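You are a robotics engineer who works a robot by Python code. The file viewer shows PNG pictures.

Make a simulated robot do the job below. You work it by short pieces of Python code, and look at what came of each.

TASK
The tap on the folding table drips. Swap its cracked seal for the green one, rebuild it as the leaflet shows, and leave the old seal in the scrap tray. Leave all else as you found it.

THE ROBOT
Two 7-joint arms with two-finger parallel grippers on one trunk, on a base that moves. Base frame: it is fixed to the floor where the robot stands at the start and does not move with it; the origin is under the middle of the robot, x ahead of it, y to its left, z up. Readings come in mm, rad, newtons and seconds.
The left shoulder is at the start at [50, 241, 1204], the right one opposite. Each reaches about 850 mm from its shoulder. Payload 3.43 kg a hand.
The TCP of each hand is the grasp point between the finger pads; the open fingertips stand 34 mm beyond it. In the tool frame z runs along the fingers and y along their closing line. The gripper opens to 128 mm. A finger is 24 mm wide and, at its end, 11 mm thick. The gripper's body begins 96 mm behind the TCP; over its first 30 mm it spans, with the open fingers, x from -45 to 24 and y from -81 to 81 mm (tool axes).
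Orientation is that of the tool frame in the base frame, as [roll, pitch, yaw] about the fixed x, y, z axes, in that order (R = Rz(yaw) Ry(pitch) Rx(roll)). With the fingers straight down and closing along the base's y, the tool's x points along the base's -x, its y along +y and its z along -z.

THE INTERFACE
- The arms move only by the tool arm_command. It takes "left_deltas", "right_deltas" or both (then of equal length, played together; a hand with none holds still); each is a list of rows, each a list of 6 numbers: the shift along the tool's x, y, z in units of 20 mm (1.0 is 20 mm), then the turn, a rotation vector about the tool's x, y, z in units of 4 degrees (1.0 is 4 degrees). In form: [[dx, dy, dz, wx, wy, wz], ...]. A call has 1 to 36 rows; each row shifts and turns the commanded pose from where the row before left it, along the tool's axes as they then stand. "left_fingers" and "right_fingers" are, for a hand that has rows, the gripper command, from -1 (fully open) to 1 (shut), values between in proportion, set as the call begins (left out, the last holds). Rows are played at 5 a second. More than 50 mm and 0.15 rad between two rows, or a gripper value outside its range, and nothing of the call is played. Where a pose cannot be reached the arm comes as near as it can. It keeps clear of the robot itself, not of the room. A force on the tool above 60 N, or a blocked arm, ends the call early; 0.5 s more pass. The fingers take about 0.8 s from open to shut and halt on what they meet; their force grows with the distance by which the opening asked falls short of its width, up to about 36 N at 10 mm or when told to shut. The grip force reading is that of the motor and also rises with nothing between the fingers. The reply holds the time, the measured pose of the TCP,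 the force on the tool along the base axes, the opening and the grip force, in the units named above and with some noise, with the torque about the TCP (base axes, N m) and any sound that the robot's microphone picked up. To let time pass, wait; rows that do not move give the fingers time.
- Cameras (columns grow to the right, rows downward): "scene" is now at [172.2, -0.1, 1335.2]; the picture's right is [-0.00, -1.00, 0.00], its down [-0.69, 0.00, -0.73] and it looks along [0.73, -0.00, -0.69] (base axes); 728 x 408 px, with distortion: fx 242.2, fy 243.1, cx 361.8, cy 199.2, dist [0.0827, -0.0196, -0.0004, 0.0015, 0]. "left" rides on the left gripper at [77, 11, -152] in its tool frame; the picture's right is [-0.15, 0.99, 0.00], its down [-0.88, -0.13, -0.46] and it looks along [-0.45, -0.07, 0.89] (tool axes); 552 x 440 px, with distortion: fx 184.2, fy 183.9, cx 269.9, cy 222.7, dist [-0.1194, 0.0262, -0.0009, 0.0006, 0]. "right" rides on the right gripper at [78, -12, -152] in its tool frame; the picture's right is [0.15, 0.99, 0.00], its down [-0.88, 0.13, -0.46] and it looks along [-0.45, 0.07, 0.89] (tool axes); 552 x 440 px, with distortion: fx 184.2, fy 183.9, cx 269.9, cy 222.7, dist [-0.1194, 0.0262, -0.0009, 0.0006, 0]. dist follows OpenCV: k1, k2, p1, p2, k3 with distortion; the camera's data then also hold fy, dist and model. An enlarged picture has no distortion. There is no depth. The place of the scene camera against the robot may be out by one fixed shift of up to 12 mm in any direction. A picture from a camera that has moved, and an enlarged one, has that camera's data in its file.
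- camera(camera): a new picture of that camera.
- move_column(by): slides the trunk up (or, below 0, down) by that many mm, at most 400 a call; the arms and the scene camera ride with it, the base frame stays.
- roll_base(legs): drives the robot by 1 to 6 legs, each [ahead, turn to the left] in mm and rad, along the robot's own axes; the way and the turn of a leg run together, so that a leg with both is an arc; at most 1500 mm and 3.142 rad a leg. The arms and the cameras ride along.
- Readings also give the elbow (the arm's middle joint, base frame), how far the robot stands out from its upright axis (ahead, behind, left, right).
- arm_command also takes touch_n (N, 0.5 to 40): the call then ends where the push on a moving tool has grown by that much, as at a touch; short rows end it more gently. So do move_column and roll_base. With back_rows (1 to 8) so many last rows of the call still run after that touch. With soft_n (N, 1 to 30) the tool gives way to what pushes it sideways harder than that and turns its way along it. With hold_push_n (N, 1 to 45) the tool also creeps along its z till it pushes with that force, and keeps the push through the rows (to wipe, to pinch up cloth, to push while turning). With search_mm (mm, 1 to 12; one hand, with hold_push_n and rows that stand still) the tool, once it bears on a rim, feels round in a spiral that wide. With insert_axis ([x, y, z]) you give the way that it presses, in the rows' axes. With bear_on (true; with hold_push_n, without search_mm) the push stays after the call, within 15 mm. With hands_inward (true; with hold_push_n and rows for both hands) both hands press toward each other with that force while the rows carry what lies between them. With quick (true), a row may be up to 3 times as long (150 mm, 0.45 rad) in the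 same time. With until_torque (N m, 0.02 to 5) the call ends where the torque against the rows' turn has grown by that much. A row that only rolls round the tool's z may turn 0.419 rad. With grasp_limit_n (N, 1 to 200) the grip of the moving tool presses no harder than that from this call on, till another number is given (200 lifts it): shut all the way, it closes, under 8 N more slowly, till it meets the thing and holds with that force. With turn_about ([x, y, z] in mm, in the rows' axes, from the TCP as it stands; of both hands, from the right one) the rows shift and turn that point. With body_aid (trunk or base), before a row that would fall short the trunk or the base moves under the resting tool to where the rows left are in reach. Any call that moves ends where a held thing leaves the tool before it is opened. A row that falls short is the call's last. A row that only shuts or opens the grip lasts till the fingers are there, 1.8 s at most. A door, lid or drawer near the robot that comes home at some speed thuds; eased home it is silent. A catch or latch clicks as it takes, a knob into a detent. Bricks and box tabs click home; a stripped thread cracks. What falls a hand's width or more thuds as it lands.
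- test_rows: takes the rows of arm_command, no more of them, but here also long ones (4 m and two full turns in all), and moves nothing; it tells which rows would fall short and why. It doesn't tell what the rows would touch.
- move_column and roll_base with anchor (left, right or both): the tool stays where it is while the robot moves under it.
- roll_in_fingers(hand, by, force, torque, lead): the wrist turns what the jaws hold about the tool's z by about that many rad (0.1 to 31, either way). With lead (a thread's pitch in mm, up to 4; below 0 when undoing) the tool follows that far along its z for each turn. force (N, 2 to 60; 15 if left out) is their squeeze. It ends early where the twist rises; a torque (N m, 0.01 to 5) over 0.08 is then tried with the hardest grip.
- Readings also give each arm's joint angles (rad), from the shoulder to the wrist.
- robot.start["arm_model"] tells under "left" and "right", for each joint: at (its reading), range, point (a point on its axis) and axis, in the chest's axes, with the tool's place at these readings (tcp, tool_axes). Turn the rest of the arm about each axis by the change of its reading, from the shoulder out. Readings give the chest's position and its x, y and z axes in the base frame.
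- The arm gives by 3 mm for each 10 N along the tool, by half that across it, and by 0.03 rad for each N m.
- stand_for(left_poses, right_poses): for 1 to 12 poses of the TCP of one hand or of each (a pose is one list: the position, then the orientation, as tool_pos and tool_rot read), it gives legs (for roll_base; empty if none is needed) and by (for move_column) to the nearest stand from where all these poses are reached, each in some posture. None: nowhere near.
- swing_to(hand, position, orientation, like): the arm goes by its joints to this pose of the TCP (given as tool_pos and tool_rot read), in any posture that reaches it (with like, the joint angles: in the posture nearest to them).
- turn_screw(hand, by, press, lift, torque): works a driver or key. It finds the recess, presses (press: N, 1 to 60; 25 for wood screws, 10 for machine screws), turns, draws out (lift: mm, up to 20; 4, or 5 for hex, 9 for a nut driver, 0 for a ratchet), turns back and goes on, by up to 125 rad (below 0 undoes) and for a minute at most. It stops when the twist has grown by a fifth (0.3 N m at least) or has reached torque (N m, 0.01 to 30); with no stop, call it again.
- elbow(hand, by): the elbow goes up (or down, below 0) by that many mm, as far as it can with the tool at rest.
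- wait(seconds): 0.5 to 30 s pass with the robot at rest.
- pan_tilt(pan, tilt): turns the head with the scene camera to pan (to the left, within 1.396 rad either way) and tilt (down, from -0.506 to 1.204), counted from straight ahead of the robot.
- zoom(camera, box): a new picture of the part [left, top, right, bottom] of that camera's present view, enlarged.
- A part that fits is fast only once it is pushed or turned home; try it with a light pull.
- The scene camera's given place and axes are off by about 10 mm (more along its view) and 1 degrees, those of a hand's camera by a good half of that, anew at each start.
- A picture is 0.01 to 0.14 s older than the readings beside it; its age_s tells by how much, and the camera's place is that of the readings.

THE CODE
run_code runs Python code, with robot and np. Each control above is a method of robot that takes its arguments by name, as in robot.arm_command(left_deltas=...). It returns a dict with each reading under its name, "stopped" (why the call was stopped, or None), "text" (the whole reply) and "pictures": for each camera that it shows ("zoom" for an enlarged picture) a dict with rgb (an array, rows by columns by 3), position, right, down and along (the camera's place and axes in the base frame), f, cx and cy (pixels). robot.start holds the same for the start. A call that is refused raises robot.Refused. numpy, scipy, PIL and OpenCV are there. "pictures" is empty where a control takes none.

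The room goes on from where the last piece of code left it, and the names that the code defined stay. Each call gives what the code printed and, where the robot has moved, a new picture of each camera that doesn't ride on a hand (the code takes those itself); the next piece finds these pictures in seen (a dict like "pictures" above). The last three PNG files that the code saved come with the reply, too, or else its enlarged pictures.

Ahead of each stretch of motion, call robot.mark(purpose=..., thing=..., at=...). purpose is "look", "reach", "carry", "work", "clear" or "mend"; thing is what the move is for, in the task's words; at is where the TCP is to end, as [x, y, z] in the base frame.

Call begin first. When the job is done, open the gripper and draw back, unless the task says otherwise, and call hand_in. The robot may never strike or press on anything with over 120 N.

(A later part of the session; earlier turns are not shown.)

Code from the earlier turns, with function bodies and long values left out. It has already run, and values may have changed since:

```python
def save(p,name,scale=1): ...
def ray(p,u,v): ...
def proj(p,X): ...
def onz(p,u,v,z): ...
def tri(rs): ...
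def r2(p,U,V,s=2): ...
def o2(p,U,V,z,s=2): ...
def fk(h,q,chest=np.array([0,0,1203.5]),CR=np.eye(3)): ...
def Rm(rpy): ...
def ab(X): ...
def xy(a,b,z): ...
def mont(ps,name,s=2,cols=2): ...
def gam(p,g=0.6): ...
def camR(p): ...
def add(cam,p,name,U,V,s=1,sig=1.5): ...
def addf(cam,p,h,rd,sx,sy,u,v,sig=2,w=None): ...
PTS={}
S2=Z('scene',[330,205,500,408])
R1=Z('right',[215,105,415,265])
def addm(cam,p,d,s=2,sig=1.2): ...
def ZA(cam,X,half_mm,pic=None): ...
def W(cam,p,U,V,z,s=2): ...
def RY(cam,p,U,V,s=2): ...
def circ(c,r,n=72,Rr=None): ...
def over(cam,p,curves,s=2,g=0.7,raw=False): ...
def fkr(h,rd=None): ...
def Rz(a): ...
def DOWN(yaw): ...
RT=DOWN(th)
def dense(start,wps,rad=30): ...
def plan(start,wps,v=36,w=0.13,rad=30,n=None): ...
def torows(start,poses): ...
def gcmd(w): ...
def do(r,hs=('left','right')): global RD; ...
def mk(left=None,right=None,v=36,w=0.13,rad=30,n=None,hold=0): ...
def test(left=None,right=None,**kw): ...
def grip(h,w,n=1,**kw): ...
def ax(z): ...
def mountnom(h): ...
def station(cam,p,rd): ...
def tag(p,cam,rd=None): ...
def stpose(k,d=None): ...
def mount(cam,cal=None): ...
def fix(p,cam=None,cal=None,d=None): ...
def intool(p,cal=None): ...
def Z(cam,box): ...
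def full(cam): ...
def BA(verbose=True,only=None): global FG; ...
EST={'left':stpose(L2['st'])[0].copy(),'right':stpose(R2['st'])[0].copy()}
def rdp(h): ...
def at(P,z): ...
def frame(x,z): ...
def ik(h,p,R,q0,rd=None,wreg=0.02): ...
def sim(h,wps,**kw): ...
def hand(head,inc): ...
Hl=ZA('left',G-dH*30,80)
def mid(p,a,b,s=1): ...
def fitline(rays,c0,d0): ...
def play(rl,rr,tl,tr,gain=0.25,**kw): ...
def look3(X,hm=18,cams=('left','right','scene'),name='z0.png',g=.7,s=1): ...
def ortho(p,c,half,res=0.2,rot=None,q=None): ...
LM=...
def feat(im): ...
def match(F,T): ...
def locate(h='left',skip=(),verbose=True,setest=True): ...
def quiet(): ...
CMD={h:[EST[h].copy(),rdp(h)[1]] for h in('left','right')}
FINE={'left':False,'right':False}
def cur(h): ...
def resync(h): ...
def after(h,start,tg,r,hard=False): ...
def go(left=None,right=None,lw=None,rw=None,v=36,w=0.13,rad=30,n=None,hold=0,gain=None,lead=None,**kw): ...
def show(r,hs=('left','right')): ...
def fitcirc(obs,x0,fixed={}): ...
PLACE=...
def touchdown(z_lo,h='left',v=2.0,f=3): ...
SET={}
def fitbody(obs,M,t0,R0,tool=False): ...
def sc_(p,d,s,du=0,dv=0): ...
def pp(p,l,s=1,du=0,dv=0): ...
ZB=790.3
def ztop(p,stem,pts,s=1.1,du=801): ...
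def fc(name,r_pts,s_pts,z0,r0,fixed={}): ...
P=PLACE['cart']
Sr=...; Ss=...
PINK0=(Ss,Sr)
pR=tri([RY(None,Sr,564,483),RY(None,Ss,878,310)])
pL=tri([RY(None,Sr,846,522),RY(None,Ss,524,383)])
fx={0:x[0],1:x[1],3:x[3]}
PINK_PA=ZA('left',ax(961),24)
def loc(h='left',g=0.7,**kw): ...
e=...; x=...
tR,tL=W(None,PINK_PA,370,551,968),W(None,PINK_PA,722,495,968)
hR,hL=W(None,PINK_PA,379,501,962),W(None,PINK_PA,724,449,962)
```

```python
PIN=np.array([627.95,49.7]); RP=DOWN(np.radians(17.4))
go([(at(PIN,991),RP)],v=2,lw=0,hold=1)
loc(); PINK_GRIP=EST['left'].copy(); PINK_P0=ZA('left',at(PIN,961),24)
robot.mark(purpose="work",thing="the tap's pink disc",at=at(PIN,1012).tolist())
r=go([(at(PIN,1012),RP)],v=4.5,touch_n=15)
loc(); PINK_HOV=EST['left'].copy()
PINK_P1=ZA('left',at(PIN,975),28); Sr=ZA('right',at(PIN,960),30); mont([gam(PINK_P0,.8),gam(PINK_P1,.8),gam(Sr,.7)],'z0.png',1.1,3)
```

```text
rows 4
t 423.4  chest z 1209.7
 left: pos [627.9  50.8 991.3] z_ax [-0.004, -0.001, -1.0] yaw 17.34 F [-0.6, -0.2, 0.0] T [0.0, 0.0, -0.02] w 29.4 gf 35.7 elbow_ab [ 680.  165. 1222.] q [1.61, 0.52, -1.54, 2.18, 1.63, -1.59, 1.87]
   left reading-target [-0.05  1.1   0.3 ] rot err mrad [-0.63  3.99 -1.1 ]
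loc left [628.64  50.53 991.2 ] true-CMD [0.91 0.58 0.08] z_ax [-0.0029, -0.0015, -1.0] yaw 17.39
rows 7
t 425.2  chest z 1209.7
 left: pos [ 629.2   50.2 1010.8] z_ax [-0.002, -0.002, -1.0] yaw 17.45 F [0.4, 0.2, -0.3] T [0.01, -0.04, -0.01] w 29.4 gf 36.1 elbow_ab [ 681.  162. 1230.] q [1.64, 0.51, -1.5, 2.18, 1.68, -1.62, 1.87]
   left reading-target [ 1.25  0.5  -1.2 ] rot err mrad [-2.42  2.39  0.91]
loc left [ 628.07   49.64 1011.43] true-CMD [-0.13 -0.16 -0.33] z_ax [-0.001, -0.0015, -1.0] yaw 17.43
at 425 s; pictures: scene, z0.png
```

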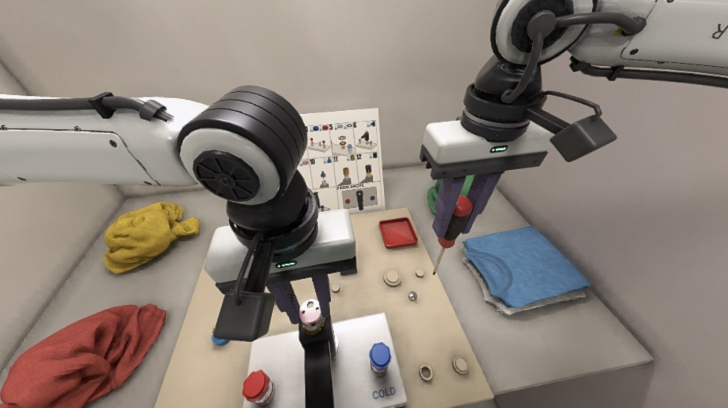

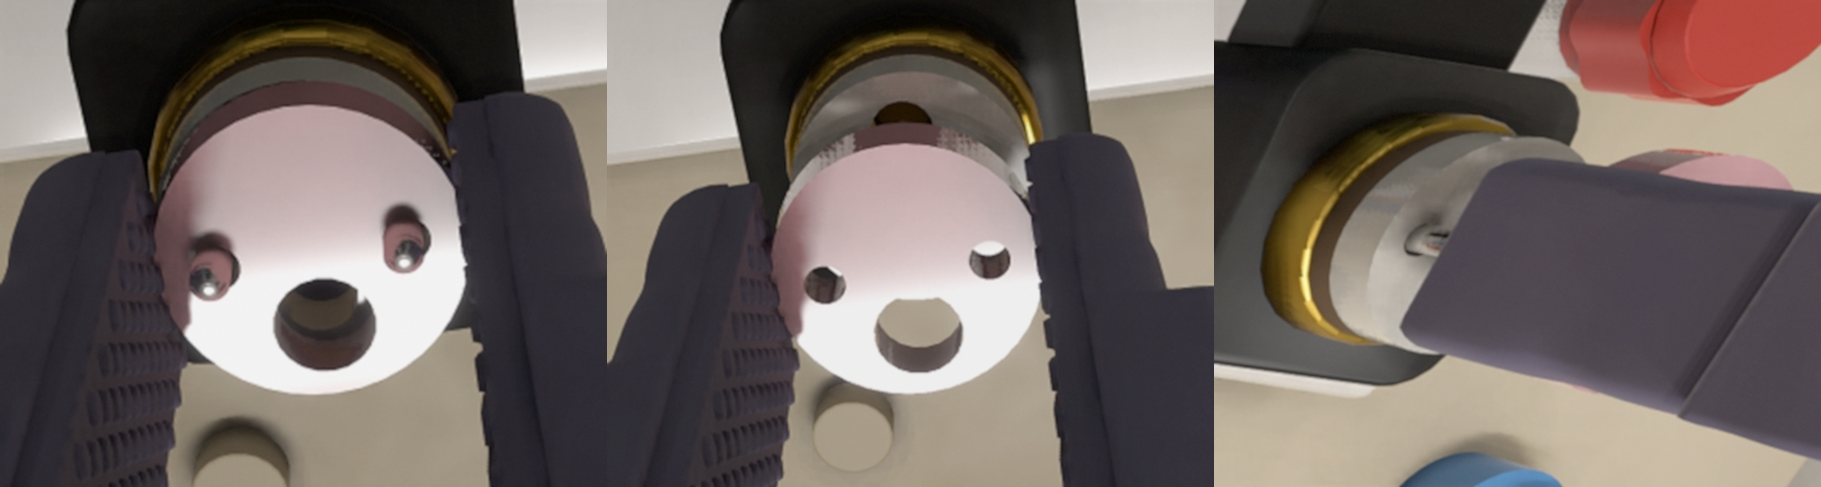

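```python
PINK_OFF=36.1; P=PLACE['pink']=PTS['postL'][:2].copy()
def setdown(name,thing,P,z,zlook,half,openw,R=None):
    r=touchdown(z-4.5)
    if r['stopped']:
        SET[name]=dict(cmd=cur('left'),pic_held=ZA('left',at(P,zlook),half))
        robot.mark(purpose="clear",thing=thing,at=at(P,z+100).tolist())
        grip('left',openw); SET[name]['pic']=ZA('left',at(P,zlook),half)
        mont([gam(SET[name]['pic_held'],.7),gam(SET[name]['pic'],.7)],'z0.png',.9)
    else: print('NO TOUCH')
robot.mark(purpose="carry",thing="the tap's pink disc",at=at(P,800.3+PINK_OFF).tolist())
go([(xy(690,-65,1018),RP,40),(at(P,965),RP,50),(at(P,800.3+PINK_OFF+5),RP)],v=30)
setdown('pink',"the tap's pink disc",P,800.3+PINK_OFF,807,24,43)
Ss=ZA('scene',at(PIN,956),22); Sr=ZA('right',at(PIN,953),25); mont([gam(Sr,.7),gam(Ss,.7)],'z1.png',1.2)
```

```text
rows 12
t 428.0  chest z 1206.6
 left: pos [711.3 181.  842.5] z_ax [0.004, 0.002, -1.0] yaw 17.39 F [0.6, 0.7, 0.0] T [-0.03, 0.03, 0.0] w 29.4 gf 35.5 elbow_ab [ 638.  246. 1152.] q [1.34, 0.81, -1.71, 1.9, 1.31, -1.34, 1.33]
   left reading-target [-1.34 -0.75  1.1 ] rot err mrad [ 1.76 -3.64 -0.09]
rows 8
t 429.8 STOPPED: stopped in row 7 (left hand): the force on the tool changed by as much as was asked; the commanded pose now lies on the row's line, as far along as the tool got chest z 1206.6
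 left: pos [712.7 182.7 835.7] z_ax [0.004, 0.002, -1.0] yaw 17.39 F [1.0, -0.2, -0.8] T [0.01, 0.01, -0.04] w 29.4 gf 36.1 elbow_ab [ 643.  245. 1146.] q [1.33, 0.8, -1.71, 1.88, 1.3, -1.33, 1.32]
   left reading-target [0.32 1.1  3.8 ] rot err mrad [ 1.5  -3.09 -0.08]
t 430.4  chest z 1206.6
 left: pos [712.8 182.8 835.6] z_ax [0.004, 0.002, -1.0] yaw 17.39 F [-0.3, 0.2, -0.3] T [-0.01, 0.01, 0.03] w 43.6 gf 0.2 elbow_ab [ 643.  245. 1146.] q [1.33, 0.8, -1.71, 1.88, 1.3, -1.33, 1.32]
at 430 s; pictures: scene, z0.png, z1.png
```

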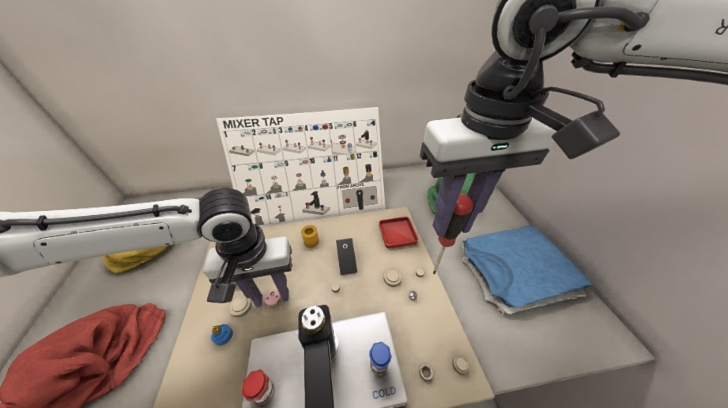

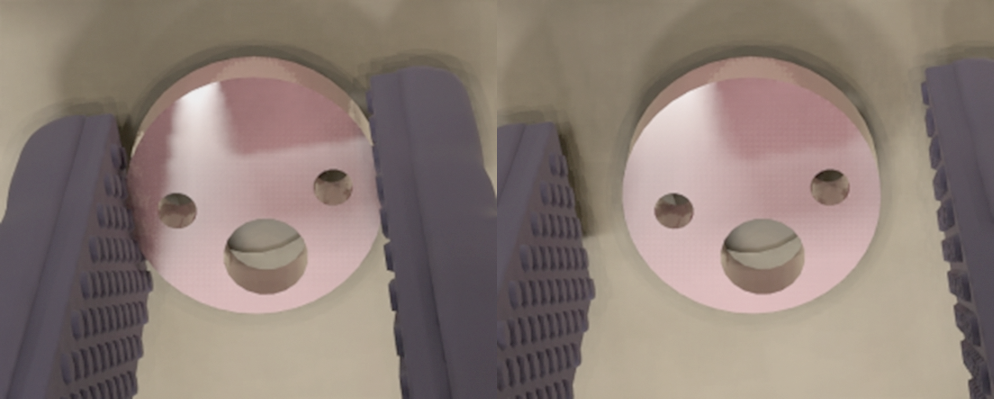

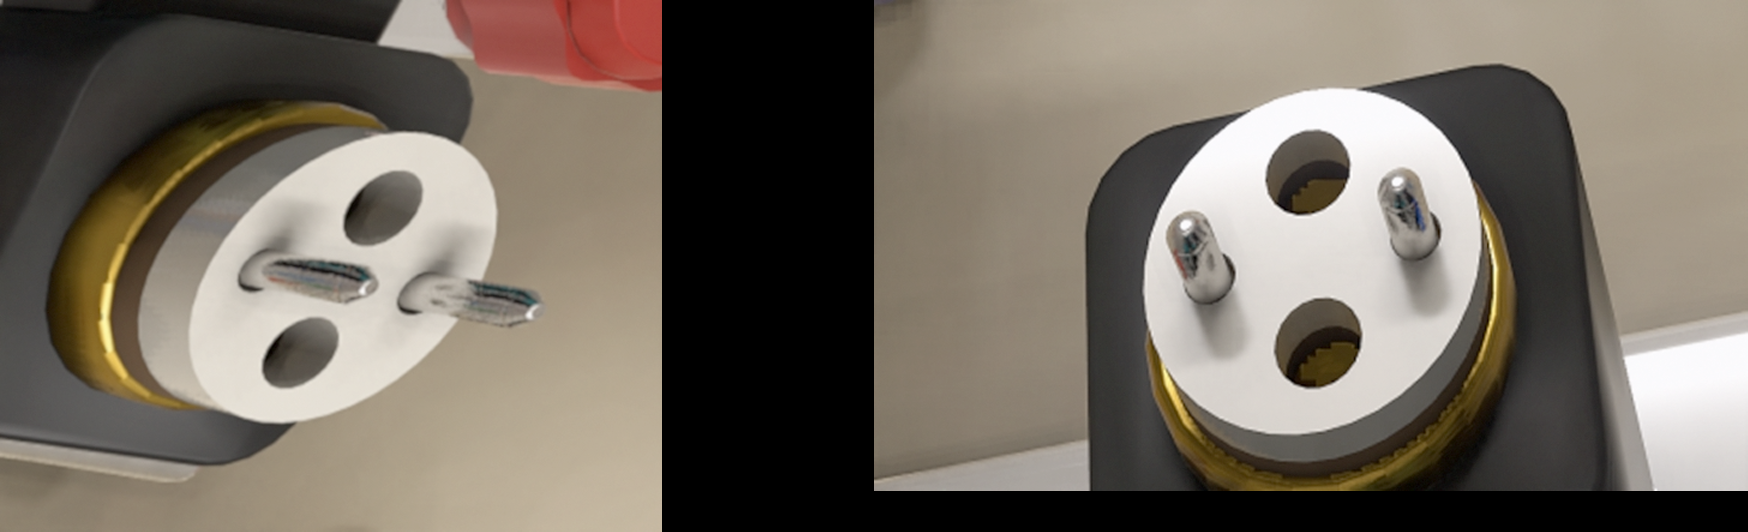

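```python
LM.pop('postL')
robot.mark(purpose="reach",thing="the tap's white disc",at=at(PIN,984).tolist())
go([(at(P,960),RP,50),(xy(680,-70,1035),RP,40),(at(PIN,1042),RP,20),(at(PIN,997),RP)],lw=44)
loc(g=.2)
go([(at(PIN,984),RP)],v=6)
loc()
WHITE_PA=ZA('left',at(PIN,956),24); mont([gam(WHITE_PA,.8)],'z0.png',1.5,1)
```

```text
rows 12
t 433.2  chest z 1206.7
 left: pos [626.7  48.1 999. ] z_ax [-0.002, 0.002, -1.0] yaw 17.45 F [-0.1, -0.3, 0.8] T [0.01, -0.01, -0.01] w 43.6 gf 0.0 elbow_ab [ 681.  160. 1228.] q [1.64, 0.51, -1.54, 2.19, 1.66, -1.59, 1.88]
   left reading-target [-1.25 -1.6   2.  ] rot err mrad [2.17 1.73 0.9 ]
loc left [626.82  48.82 999.06] true-CMD [-0.88 -0.56  1.66] z_ax [0.0008, 0.0024, -1.0] yaw 17.38
rows 5
t 434.6  chest z 1206.7
 left: pos [628.4  48.8 983.4] z_ax [-0.002, 0.002, -1.0] yaw 17.45 F [0.3, 0.0, 0.1] T [-0.01, 0.0, 0.02] w 43.6 gf 0.0 elbow_ab [ 682.  162. 1218.] q [1.61, 0.51, -1.56, 2.19, 1.62, -1.57, 1.87]
   left reading-target [ 0.45 -0.9  -0.6 ] rot err mrad [2.17 1.73 0.9 ]
loc left [627.94  49.98 983.91] true-CMD [-0.1   0.46  0.03] z_ax [0.0004, 0.0025, -1.0] yaw 17.39
at 435 s; pictures: scene, z0.png
```

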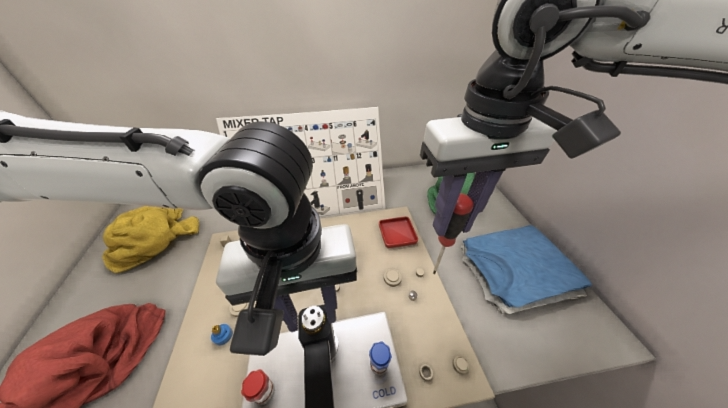

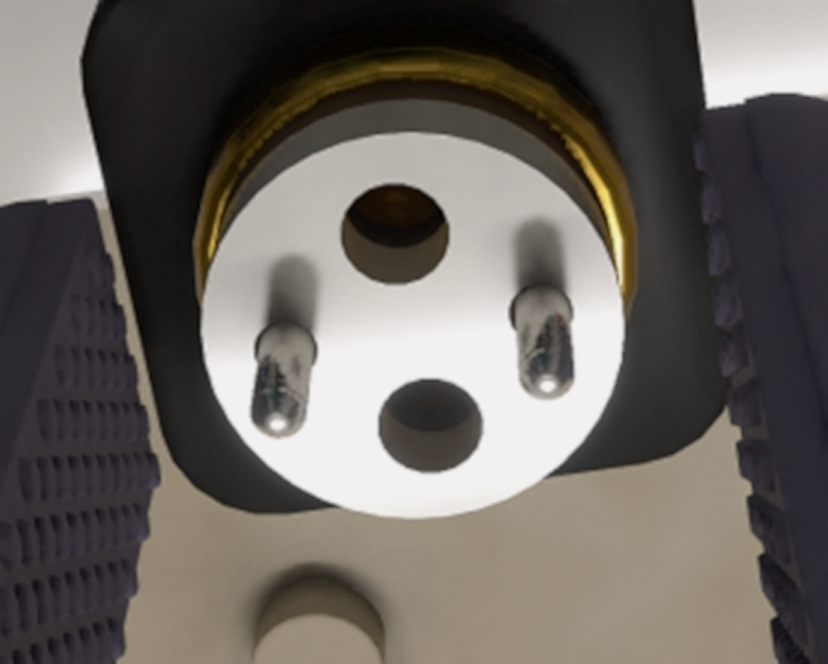

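```python
grip('left',0); WHITE_GRIP=EST['left'].copy(); WHITE_P0=ZA('left',at(PIN,956),24)
robot.mark(purpose="work",thing="the tap's white disc",at=at(PIN,1012).tolist())
r=go([(at(PIN,1012),RP)],v=4.8,touch_n=15)
loc(); WHITE_HOV=EST['left'].copy()
WHITE_P1=ZA('left',at(PIN,972),30); Sr=ZA('right',at(PIN,958),30); mont([gam(WHITE_P0,.8),gam(WHITE_P1,.8),gam(Sr,.7)],'z0.png',1.1,3)
```

```text
t 435.7  chest z 1206.7
 left: pos [628.5  49.1 983.6] z_ax [-0.002, 0.002, -1.0] yaw 17.45 F [-1.2, -0.7, 0.2] T [0.03, -0.01, 0.0] w 30.1 gf 35.9 elbow_ab [ 682.  162. 1218.] q [1.61, 0.52, -1.56, 2.19, 1.62, -1.57, 1.87]
rows 9
t 437.8  chest z 1206.7
 left: pos [ 629.    50.9 1011.4] z_ax [-0.002, 0.002, -1.0] yaw 17.45 F [-0.5, 0.9, 0.5] T [0.0, -0.01, 0.03] w 30.1 gf 35.7 elbow_ab [ 681.  161. 1233.] q [1.66, 0.52, -1.51, 2.18, 1.7, -1.61, 1.87]
   left reading-target [ 1.05  1.2  -0.6 ] rot err mrad [2.17 1.73 0.9 ]
loc left [ 629.13   50.76 1011.58] true-CMD [ 0.97  0.82 -0.3 ] z_ax [0.0006, 0.0013, -1.0] yaw 17.39
at 438 s; pictures: scene, z0.png
```

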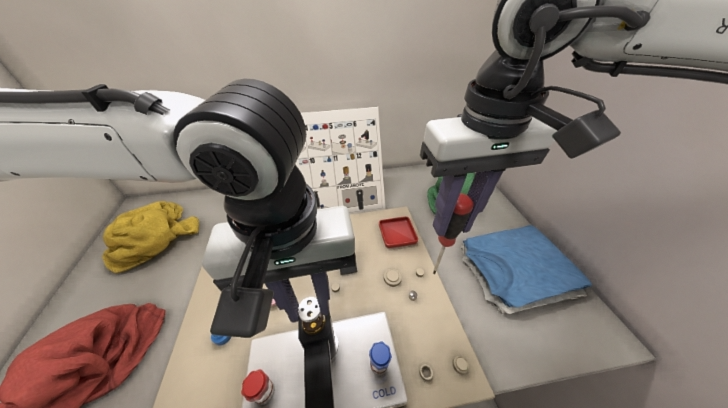

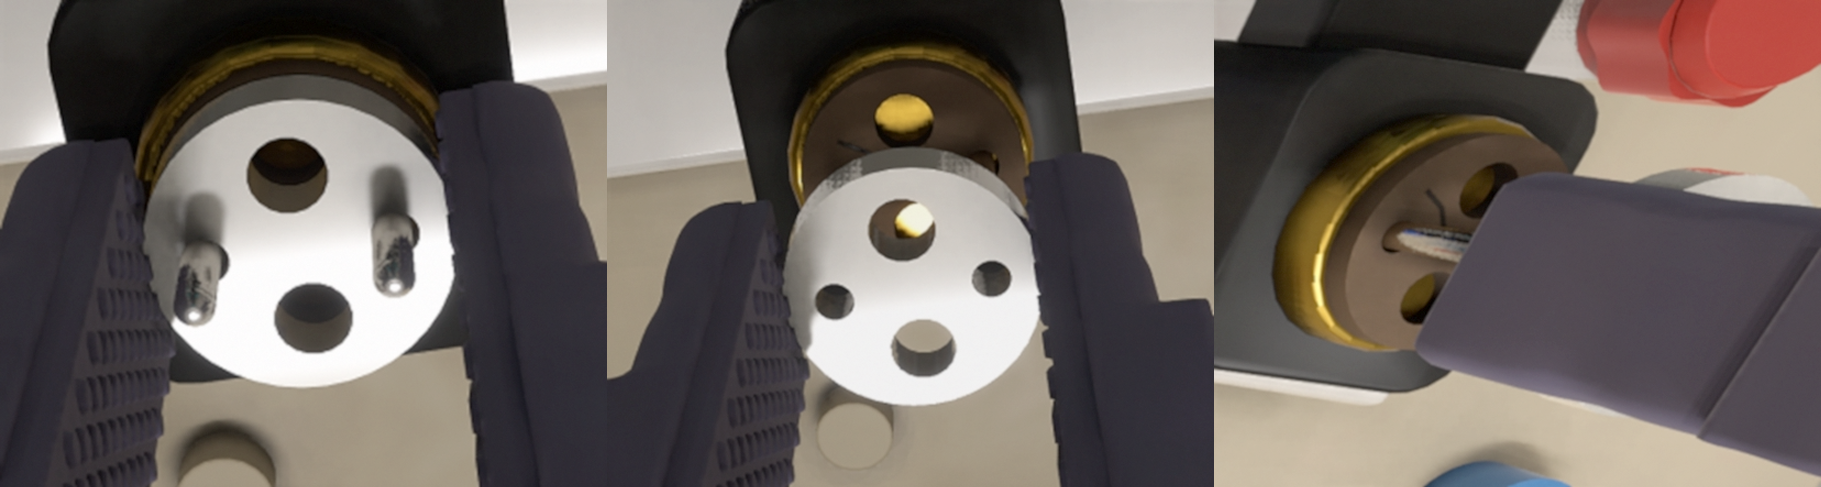

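```python
WHITE_OFF=36.0; P=PLACE['white']
robot.mark(purpose="carry",thing="the tap's white disc",at=at(P,ZB+WHITE_OFF).tolist())
go([(xy(700,-123,1022),RP,40),(at(P,985),RP,50),(at(P,ZB+WHITE_OFF+5),RP)],v=30)
setdown('white',"the tap's white disc",P,ZB+WHITE_OFF,797,24,43)
Ss=ZA('scene',at(PIN,950),22); Sr=ZA('right',at(PIN,948),25); save(gam(Sr,.7),'z1.png',2); save(gam(Ss,.7),'z2.png',2)
```

```text
rows 13
t 440.8  chest z 1205.4
 left: pos [789.3 116.9 829.5] z_ax [-0.002, 0.002, -1.0] yaw 17.45 F [0.5, 0.5, 0.3] T [0.0, -0.01, -0.05] w 30.1 gf 35.8 elbow_ab [ 677.  153. 1139.] q [1.35, 0.48, -1.69, 1.51, 1.38, -1.34, 1.25]
   left reading-target [-0.63  1.41 -1.8 ] rot err mrad [2.17 1.73 0.9 ]
rows 7
t 442.4 STOPPED: stopped in row 5 (left hand): the force on the tool changed by as much as was asked; the commanded pose now lies on the row's line, as far along as the tool got chest z 1205.3
 left: pos [789.9 115.4 825.1] z_ax [-0.002, 0.002, -1.0] yaw 17.45 F [-0.6, -0.3, -1.2] T [0.01, 0.03, 0.0] w 30.1 gf 35.9 elbow_ab [ 678.  154. 1138.] q [1.34, 0.48, -1.69, 1.5, 1.38, -1.33, 1.25]
   left reading-target [ 0.1  -0.37  3.3 ] rot err mrad [1.85 1.47 0.77]
t 442.9  chest z 1205.4
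 left: pos [790.  115.3 825.1] z_ax [-0.002, 0.002, -1.0] yaw 17.45 F [0.9, 0.4, 0.5] T [-0.02, 0.0, 0.0] w 43.9 gf 0.1 elbow_ab [ 678.  154. 1138.] q [1.34, 0.48, -1.69, 1.5, 1.38, -1.33, 1.25]
at 443 s; pictures: scene, z0.png, z1.png, z2.png
```

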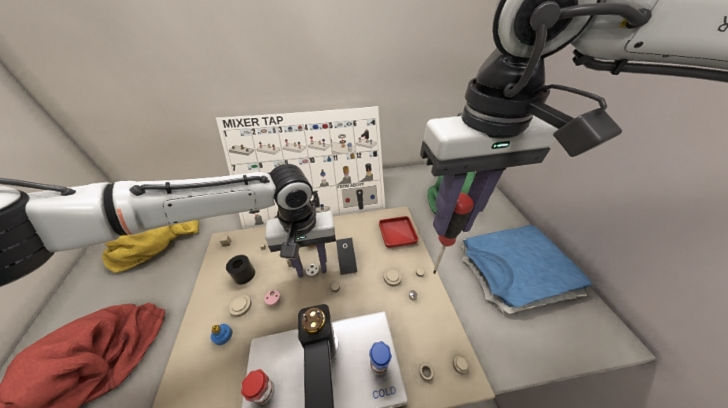

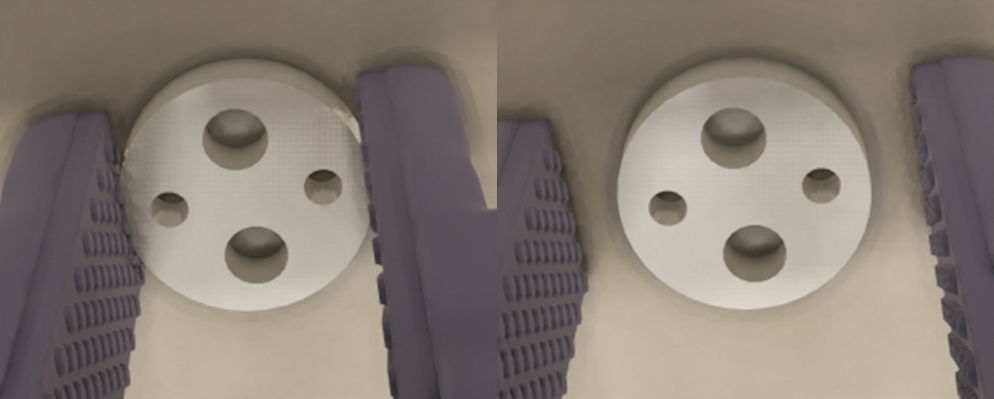

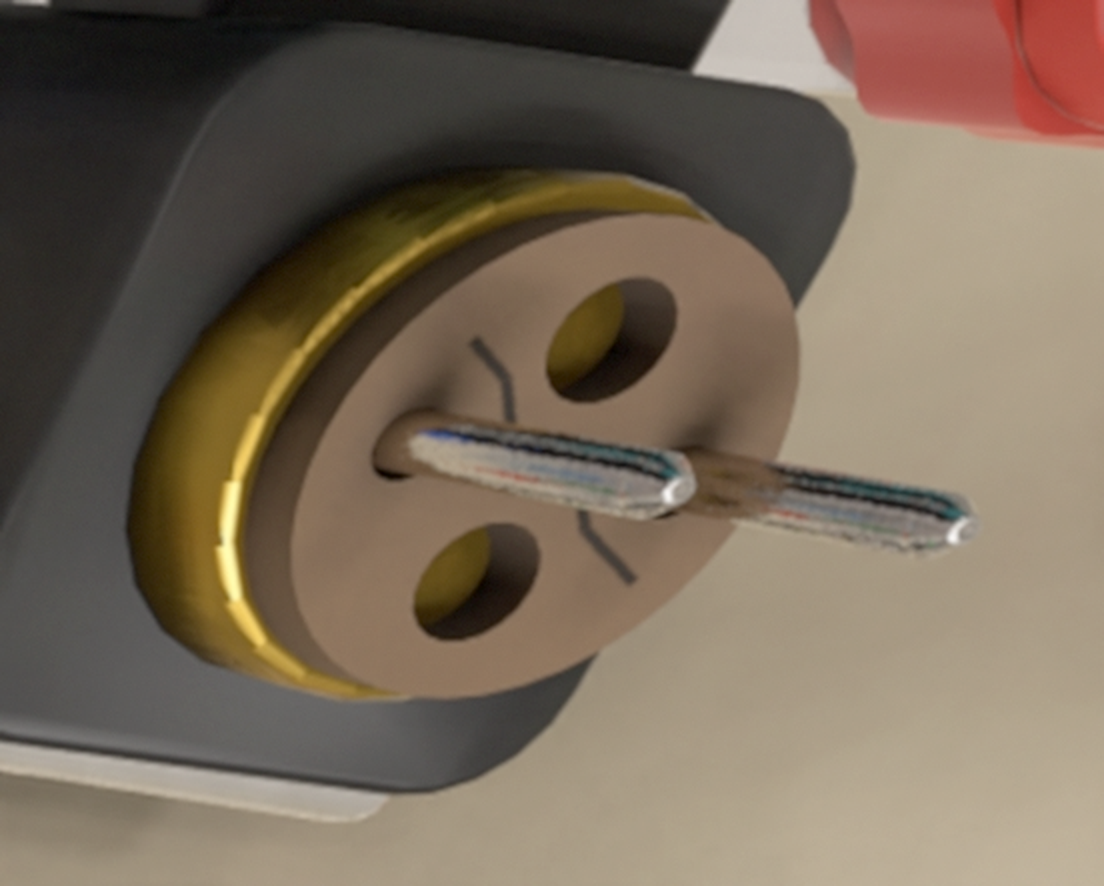

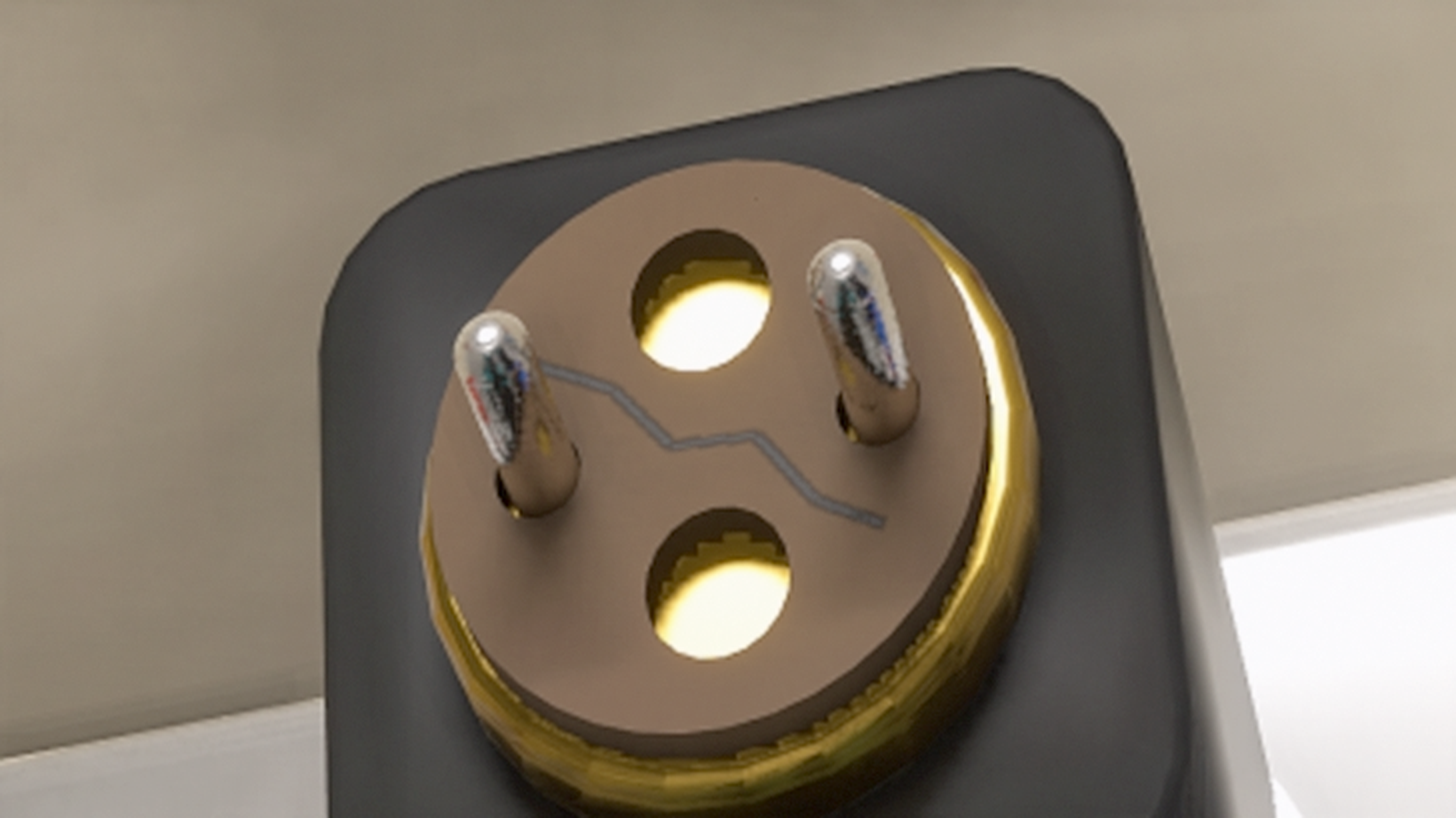

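```python
ZB=789.6
robot.mark(purpose="reach",thing="the old cracked seal",at=at(PIN,979).tolist())
go([(at(P,975),RP,50),(xy(700,-123,1035),RP,40),(at(PIN,1040),RP,20),(at(PIN,992),RP)],lw=44)
loc(g=.2)
go([(at(PIN,979),RP)],v=6)
loc()
OLD_PA=ZA('left',at(PIN,950),24); mont([gam(OLD_PA,.8)],'z0.png',2,1)
```

```text
rows 13
t 445.8  chest z 1203.7
 left: pos [626.6  50.7 992.6] z_ax [-0.002, 0.003, -1.0] yaw 17.45 F [0.0, -0.5, 0.5] T [-0.01, 0.0, 0.0] w 43.9 gf 0.1 elbow_ab [ 681.  163. 1219.] q [1.62, 0.51, -1.52, 2.19, 1.64, -1.61, 1.87]
   left reading-target [-1.35  1.    0.6 ] rot err mrad [3.13 2.03 0.9 ]
loc left [627.68  50.38 993.14] true-CMD [0.   0.48 1.02] z_ax [-0.0001, 0.0028, -1.0] yaw 17.38
rows 5
t 447.1  chest z 1203.6
 left: pos [627.6  49.8 981.4] z_ax [-0.002, 0.002, -1.0] yaw 17.45 F [-0.5, 0.1, 0.4] T [0.01, 0.02, -0.01] w 43.9 gf 0.1 elbow_ab [ 683.  164. 1211.] q [1.59, 0.52, -1.54, 2.19, 1.61, -1.59, 1.87]
   left reading-target [-0.35  0.1   2.4 ] rot err mrad [2.17 1.73 0.9 ]
loc left [628.03  50.06 980.5 ] true-CMD [0.15 0.34 1.02] z_ax [0.0006, 0.0019, -1.0] yaw 17.39
at 447 s; pictures: scene, z0.png
```

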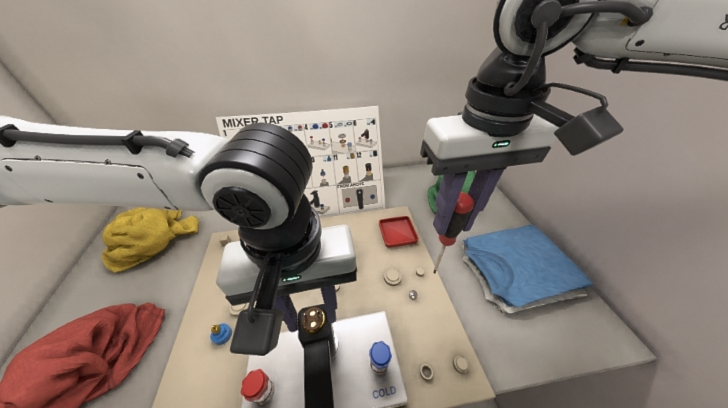

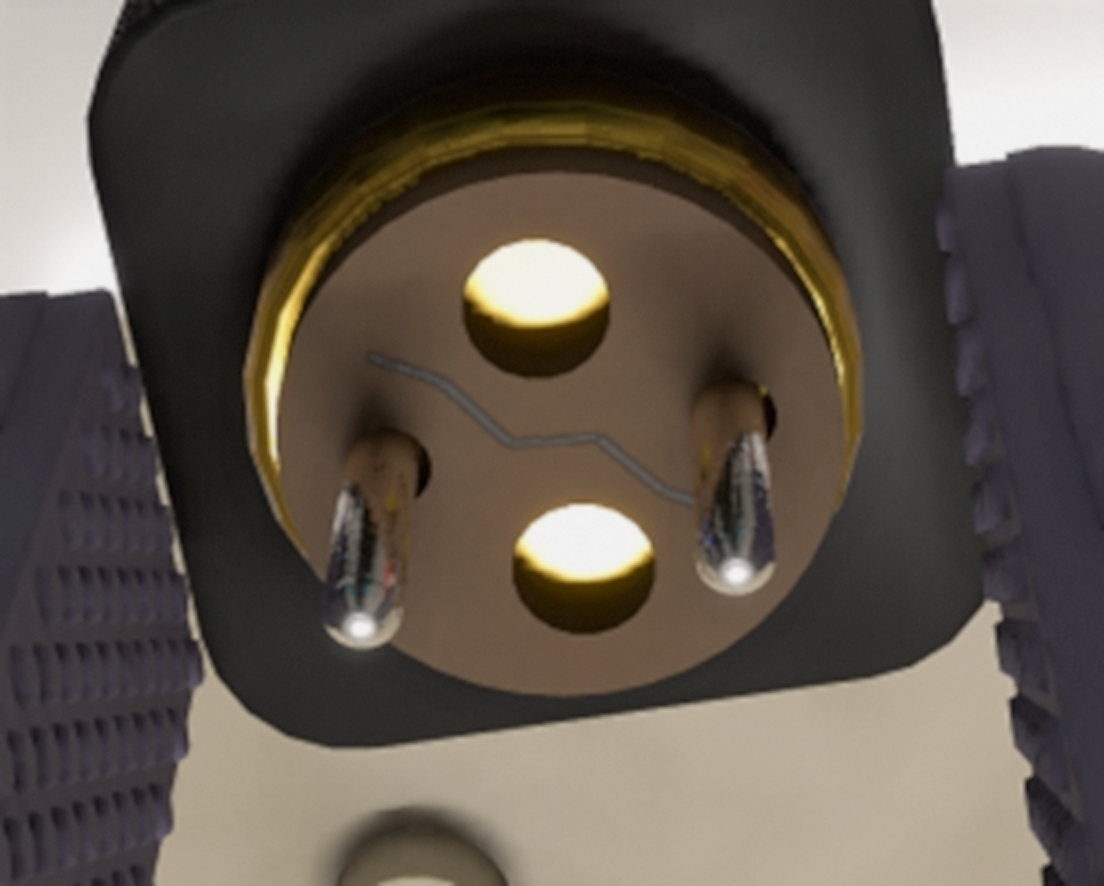

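```python
print('seal top own',fitcirc(pp(OLD_PA,[(560,171),(844,425),(565,695),(277,430),(360,245),(765,245),(770,615),(410,660)],2),[628,49.7,948,15.7],{2:947.9}))
print('pin tips',W(None,OLD_PA,359,628,968.1),W(None,OLD_PA,736,571,968.1))
CMD['left'][0]=EST['left'].copy()
go([(at(PIN,978.9)+[0,.3,0],RP)],v=1.5,lw=38,hold=1)
loc()
```

```text
seal top own (array([628.29,  50.15, 947.9 ,  15.7 ]), array([-0.01, -0.2 , -0.07, -0.16, -0.01,  0.21,  0.01,  0.22]))
pin tips [630.99  40.51 968.1 ] [625.01  58.71 968.1 ]
rows 4
t 448.4  chest z 1203.7
 left: pos [629.   49.  978.9] z_ax [-0.002, 0.002, -1.0] yaw 17.45 F [0.1, 0.1, -0.1] T [0.02, 0.0, 0.04] w 37.7 gf 0.0 elbow_ab [ 683.  165. 1208.] q [1.59, 0.51, -1.55, 2.19, 1.6, -1.59, 1.87]
   left reading-target [ 1.05 -1.    0.  ] rot err mrad [2.17 1.73 0.9 ]
loc left [628.25  49.93 978.56] true-CMD [ 0.09  0.13 -0.34] z_ax [-0.0, 0.0019, -1.0] yaw 17.38
at 448 s; pictures: scene, 836_zoom.png, 837_zoom.png, 838_zoom.png
```

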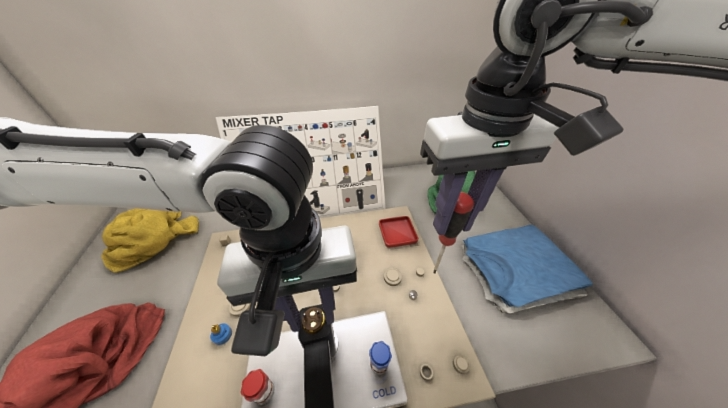

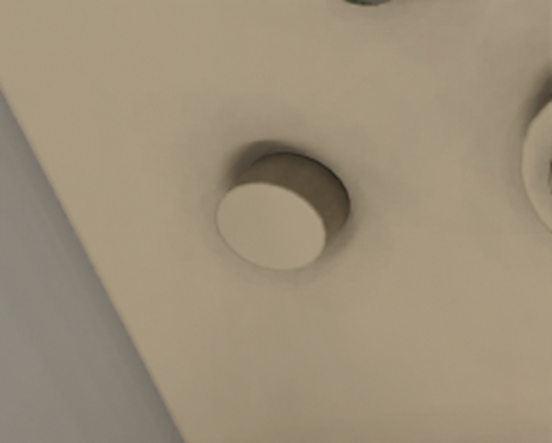

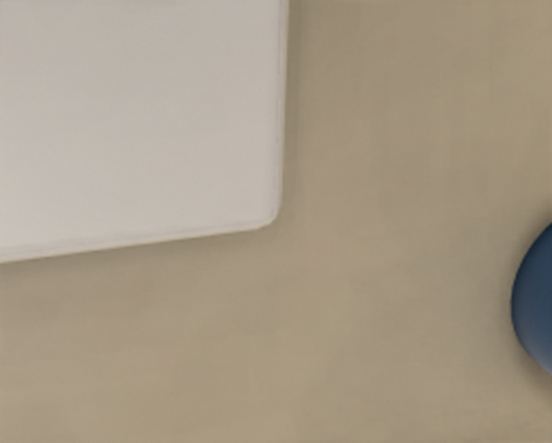

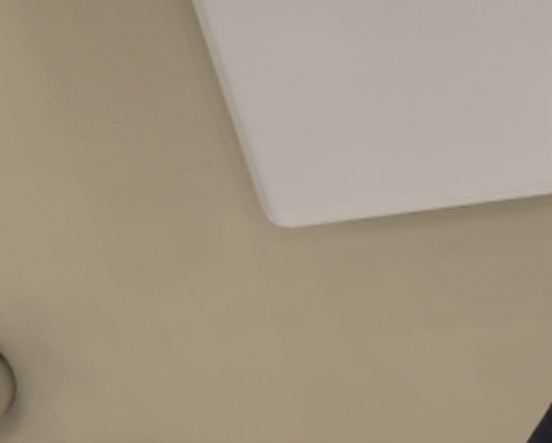

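```python
grip('left',0,grasp_limit_n=18)
loc(); OLD_P0=ZA('left',at(PIN,950),24); mont([gam(OLD_P0,.8)],'z0.png',1.5,1)
```

```text
t 449.4  chest z 1203.6
 left: pos [628.9  48.9 978.9] z_ax [-0.002, 0.002, -1.0] yaw 17.45 F [-0.6, 0.3, 0.2] T [0.0, -0.03, 0.02] w 34.3 gf 18.1 elbow_ab [ 683.  165. 1208.] q [1.59, 0.51, -1.55, 2.19, 1.6, -1.59, 1.87]
loc left [628.2   49.84 978.63] true-CMD [-0.03 -0.06 -0.03] z_ax [-0.0004, 0.0019, -1.0] yaw 17.38
at 449 s; pictures: scene, z0.png
```

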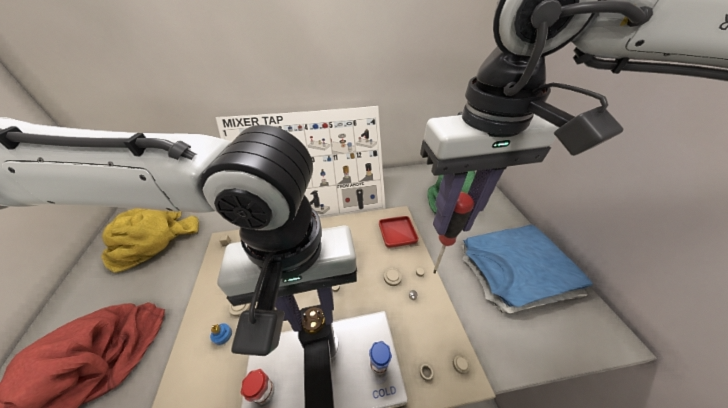

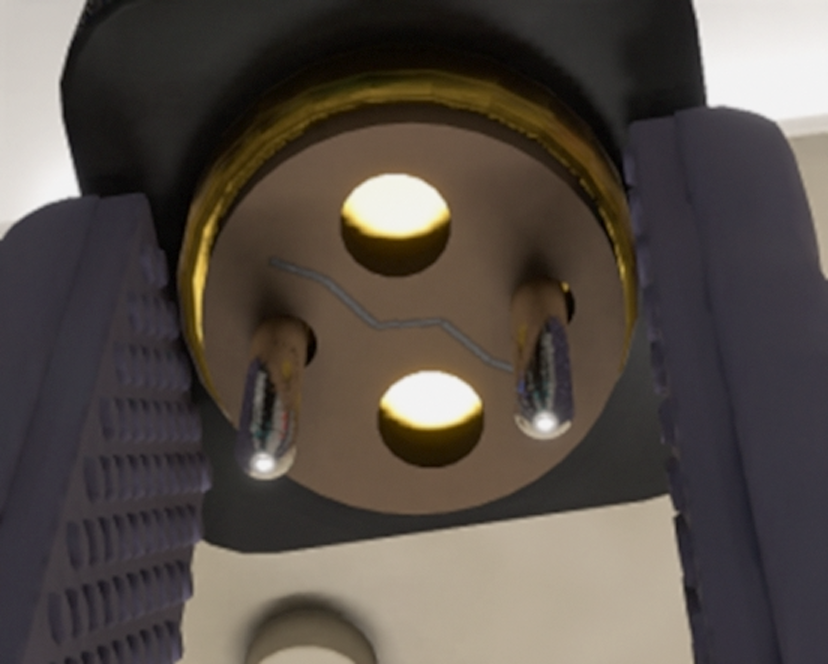

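```python
robot.mark(purpose="mend",thing="the old cracked seal",at=at(PIN,979.8).tolist())
p0,R0_=cur('left')
go([(p0+[0,0,1.2],R0_)],v=1,lw=0,hold=3,grasp_limit_n=2)
loc(); quiet()
```

```text
rows 7
t 451.3 STOPPED: stopped in row 7 (left hand): the held thing left the tool; the commanded pose is now the measured one chest z 1203.7
 left: pos [628.1  50.  980.5] z_ax [-0.002, 0.002, -1.0] yaw 17.45 F [-0.3, -0.1, -0.7] T [-0.02, 0.0, 0.04] w 30.6 gf 14.4 elbow_ab [ 683.  162. 1208.] q [1.59, 0.51, -1.54, 2.19, 1.61, -1.59, 1.87]
   left reading-target [-0.11  0.15  0.66] rot err mrad [1.85 1.47 0.77]
loc left [628.39  49.85 980.21] true-CMD [ 0.19  0.   -0.29] z_ax [0.0001, 0.0012, -1.0] yaw 17.38
at 451 s; pictures: scene, q.png
```

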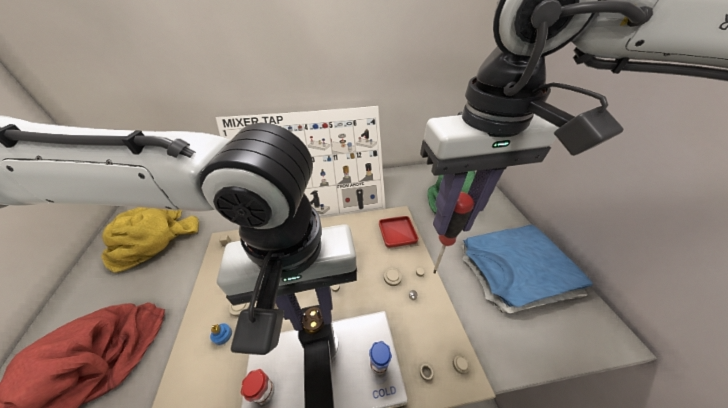

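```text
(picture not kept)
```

```python
OLD_GRIP=EST['left'].copy()
robot.mark(purpose="work",thing="the old cracked seal",at=at(PIN,1012).tolist())
grip('left',0,grasp_limit_n=18)
p0,R0_=cur('left')
r=go([(np.array([p0[0]-.5,p0[1]-.4,1012]),R0_)],v=4.5,touch_n=12)
loc(); OLD_P1=ZA('left',at(PIN,970),30); Sr=ZA('right',at(PIN,958),30); mont([gam(OLD_P1,.8),gam(Sr,.7)],'z0.png',1.3)
Ty=ZA('scene',[890,-105,800],60); save(Ty,'z1.png',1.5)
```

```text
t 452.0  chest z 1203.7
 left: pos [628.2  50.  980.4] z_ax [-0.002, 0.002, -1.0] yaw 17.45 F [-0.6, 0.1, -0.8] T [0.03, 0.01, 0.0] w 30.5 gf 17.1 elbow_ab [ 683.  162. 1208.] q [1.59, 0.51, -1.54, 2.19, 1.61, -1.59, 1.87]
rows 10
t 454.2  chest z 1203.6
 left: pos [ 626.    50.  1011.8] z_ax [-0.001, 0.0, -1.0] yaw 17.45 F [0.2, -0.3, -0.2] T [-0.02, -0.01, 0.01] w 30.2 gf 18.0 elbow_ab [ 684.  161. 1226.] q [1.64, 0.51, -1.48, 2.18, 1.69, -1.64, 1.88]
   left reading-target [-1.84  0.55 -0.2 ] rot err mrad [-0.06  0.87  0.77]
loc left [ 627.79   49.21 1011.33] true-CMD [ 0.32 -0.35 -0.63] z_ax [0.0002, 0.0008, -1.0] yaw 17.39
at 454 s; pictures: scene, z0.png, z1.png
```

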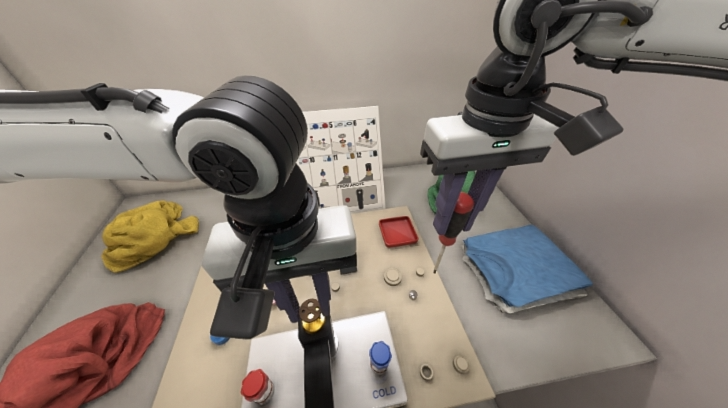

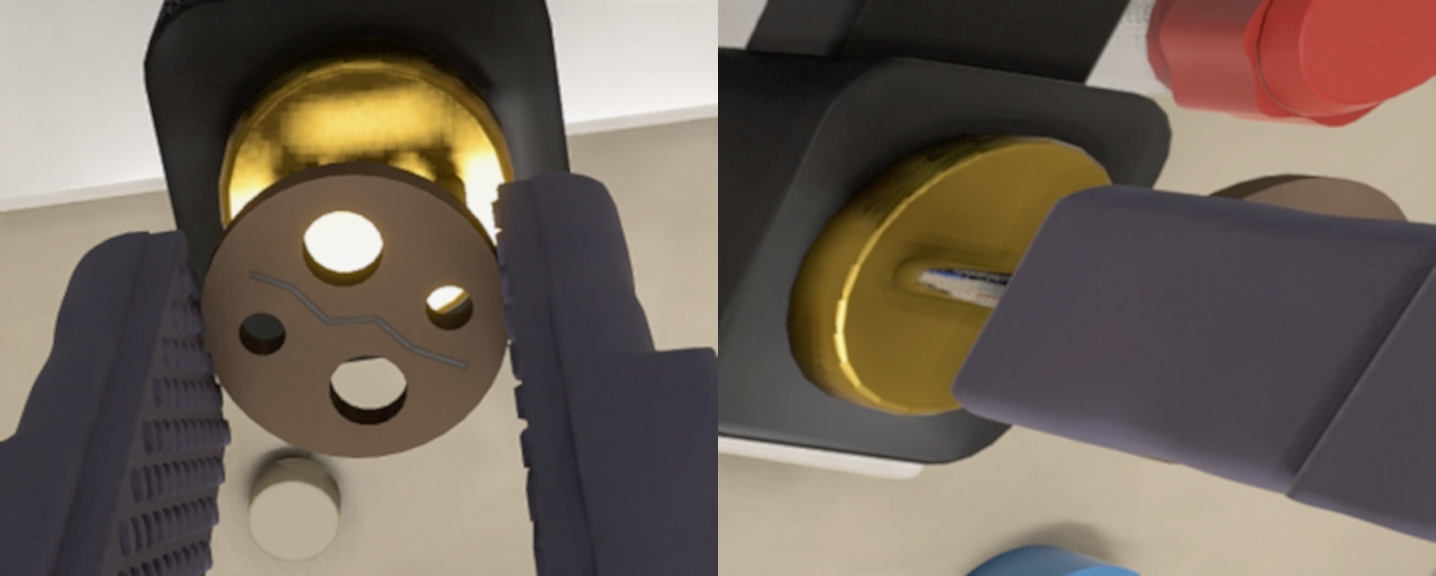

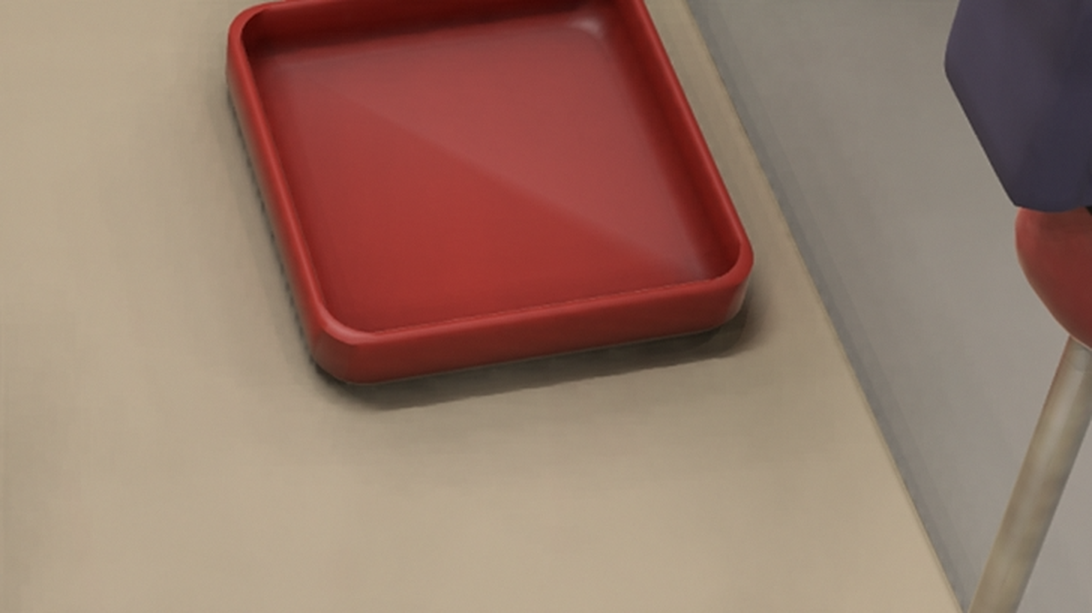

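```python
Ty=ZA('scene',[940,-95,800],62); save(Ty,'z1.png',1.5)
cs=[tri([RY(None,S2,*a),RY(None,R1,*b),RY(None,Hl,*c)]) for a,b,c in [((613,170),(383,712),(313,565)),((750,152),(238,714),(262,430)),((704,43),(245,835),(125,488)),((580,62),(383,831),(172,620))]]
print([(ab(x[0]),x[1]) for x in cs]); TRAY=np.mean([x[0] for x in cs],0); print(TRAY,ab(TRAY))
yawT=np.radians(-25); tau=np.radians(24); dirT=np.array([np.cos(yawT),np.sin(yawT),0])
RTR=frame(-dirT,dirT*np.sin(tau)-np.array([0,0,1])*np.cos(tau))
tipT=np.array([TRAY[0],TRAY[1],792.5+2.5+6.5])-dirT*3
tcpT=tipT-RTR[:,2]*35
WL=[(xy(700,-185,1020),DOWN(np.radians(2)),40),(tcpT+[0,0,85]-dirT*15,RTR,45),(tcpT,RTR)]
sim('left',WL); test(WL); print(tcpT)
```

```text
[(array([ 818.52, -306.38,  802.74]), [1.5, 0.4, 1.1]), (array([ 817.07, -395.73,  803.37]), [0.6, 1.4, 1.7]), (array([ 904.82, -394.87,  808.91]), [1.0, 0.7, 0.4]), (array([ 901.68, -305.75,  811.85]), [0.5, 0.5, 0.9])]
[924.84 -90.23 806.72] [ 860.52 -350.68  806.72]
0 [ 1.64  0.49 -1.48  2.13  1.69 -1.64  1.81] err 0.0 elbow [ 685.  155. 1226.] wrist [ 626. -139. 1249.]
3 [ 1.63  0.34 -1.5   1.76  1.63 -1.64  1.33] err 0.0 elbow [ 692.  110. 1224.] wrist [ 701. -190. 1248.]
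6 [ 1.57  0.21 -1.58  1.55  1.4  -1.43  1.05] err 0.0 elbow [ 694.   69. 1203.] wrist [ 728. -229. 1199.]
9 [ 1.47  0.09 -1.66  1.29  1.22 -1.14  0.76] err 0.0 elbow [ 689.   31. 1170.] wrist [ 758. -259. 1133.]
12 [ 1.33 -0.03 -1.71  1.04  1.17 -0.99  0.66] err 0.0 elbow [ 674.   -1. 1128.] wrist [ 775. -275. 1055.]
end [ 1.32 -0.03 -1.72  1.02  1.17 -0.98  0.65] err 0.0 elbow [ 672.   -4. 1124.] wrist [ 776. -275. 1049.]
every row is in reach
[909.22 -82.94 833.47]
at 454 s; pictures: scene, z1.png
```

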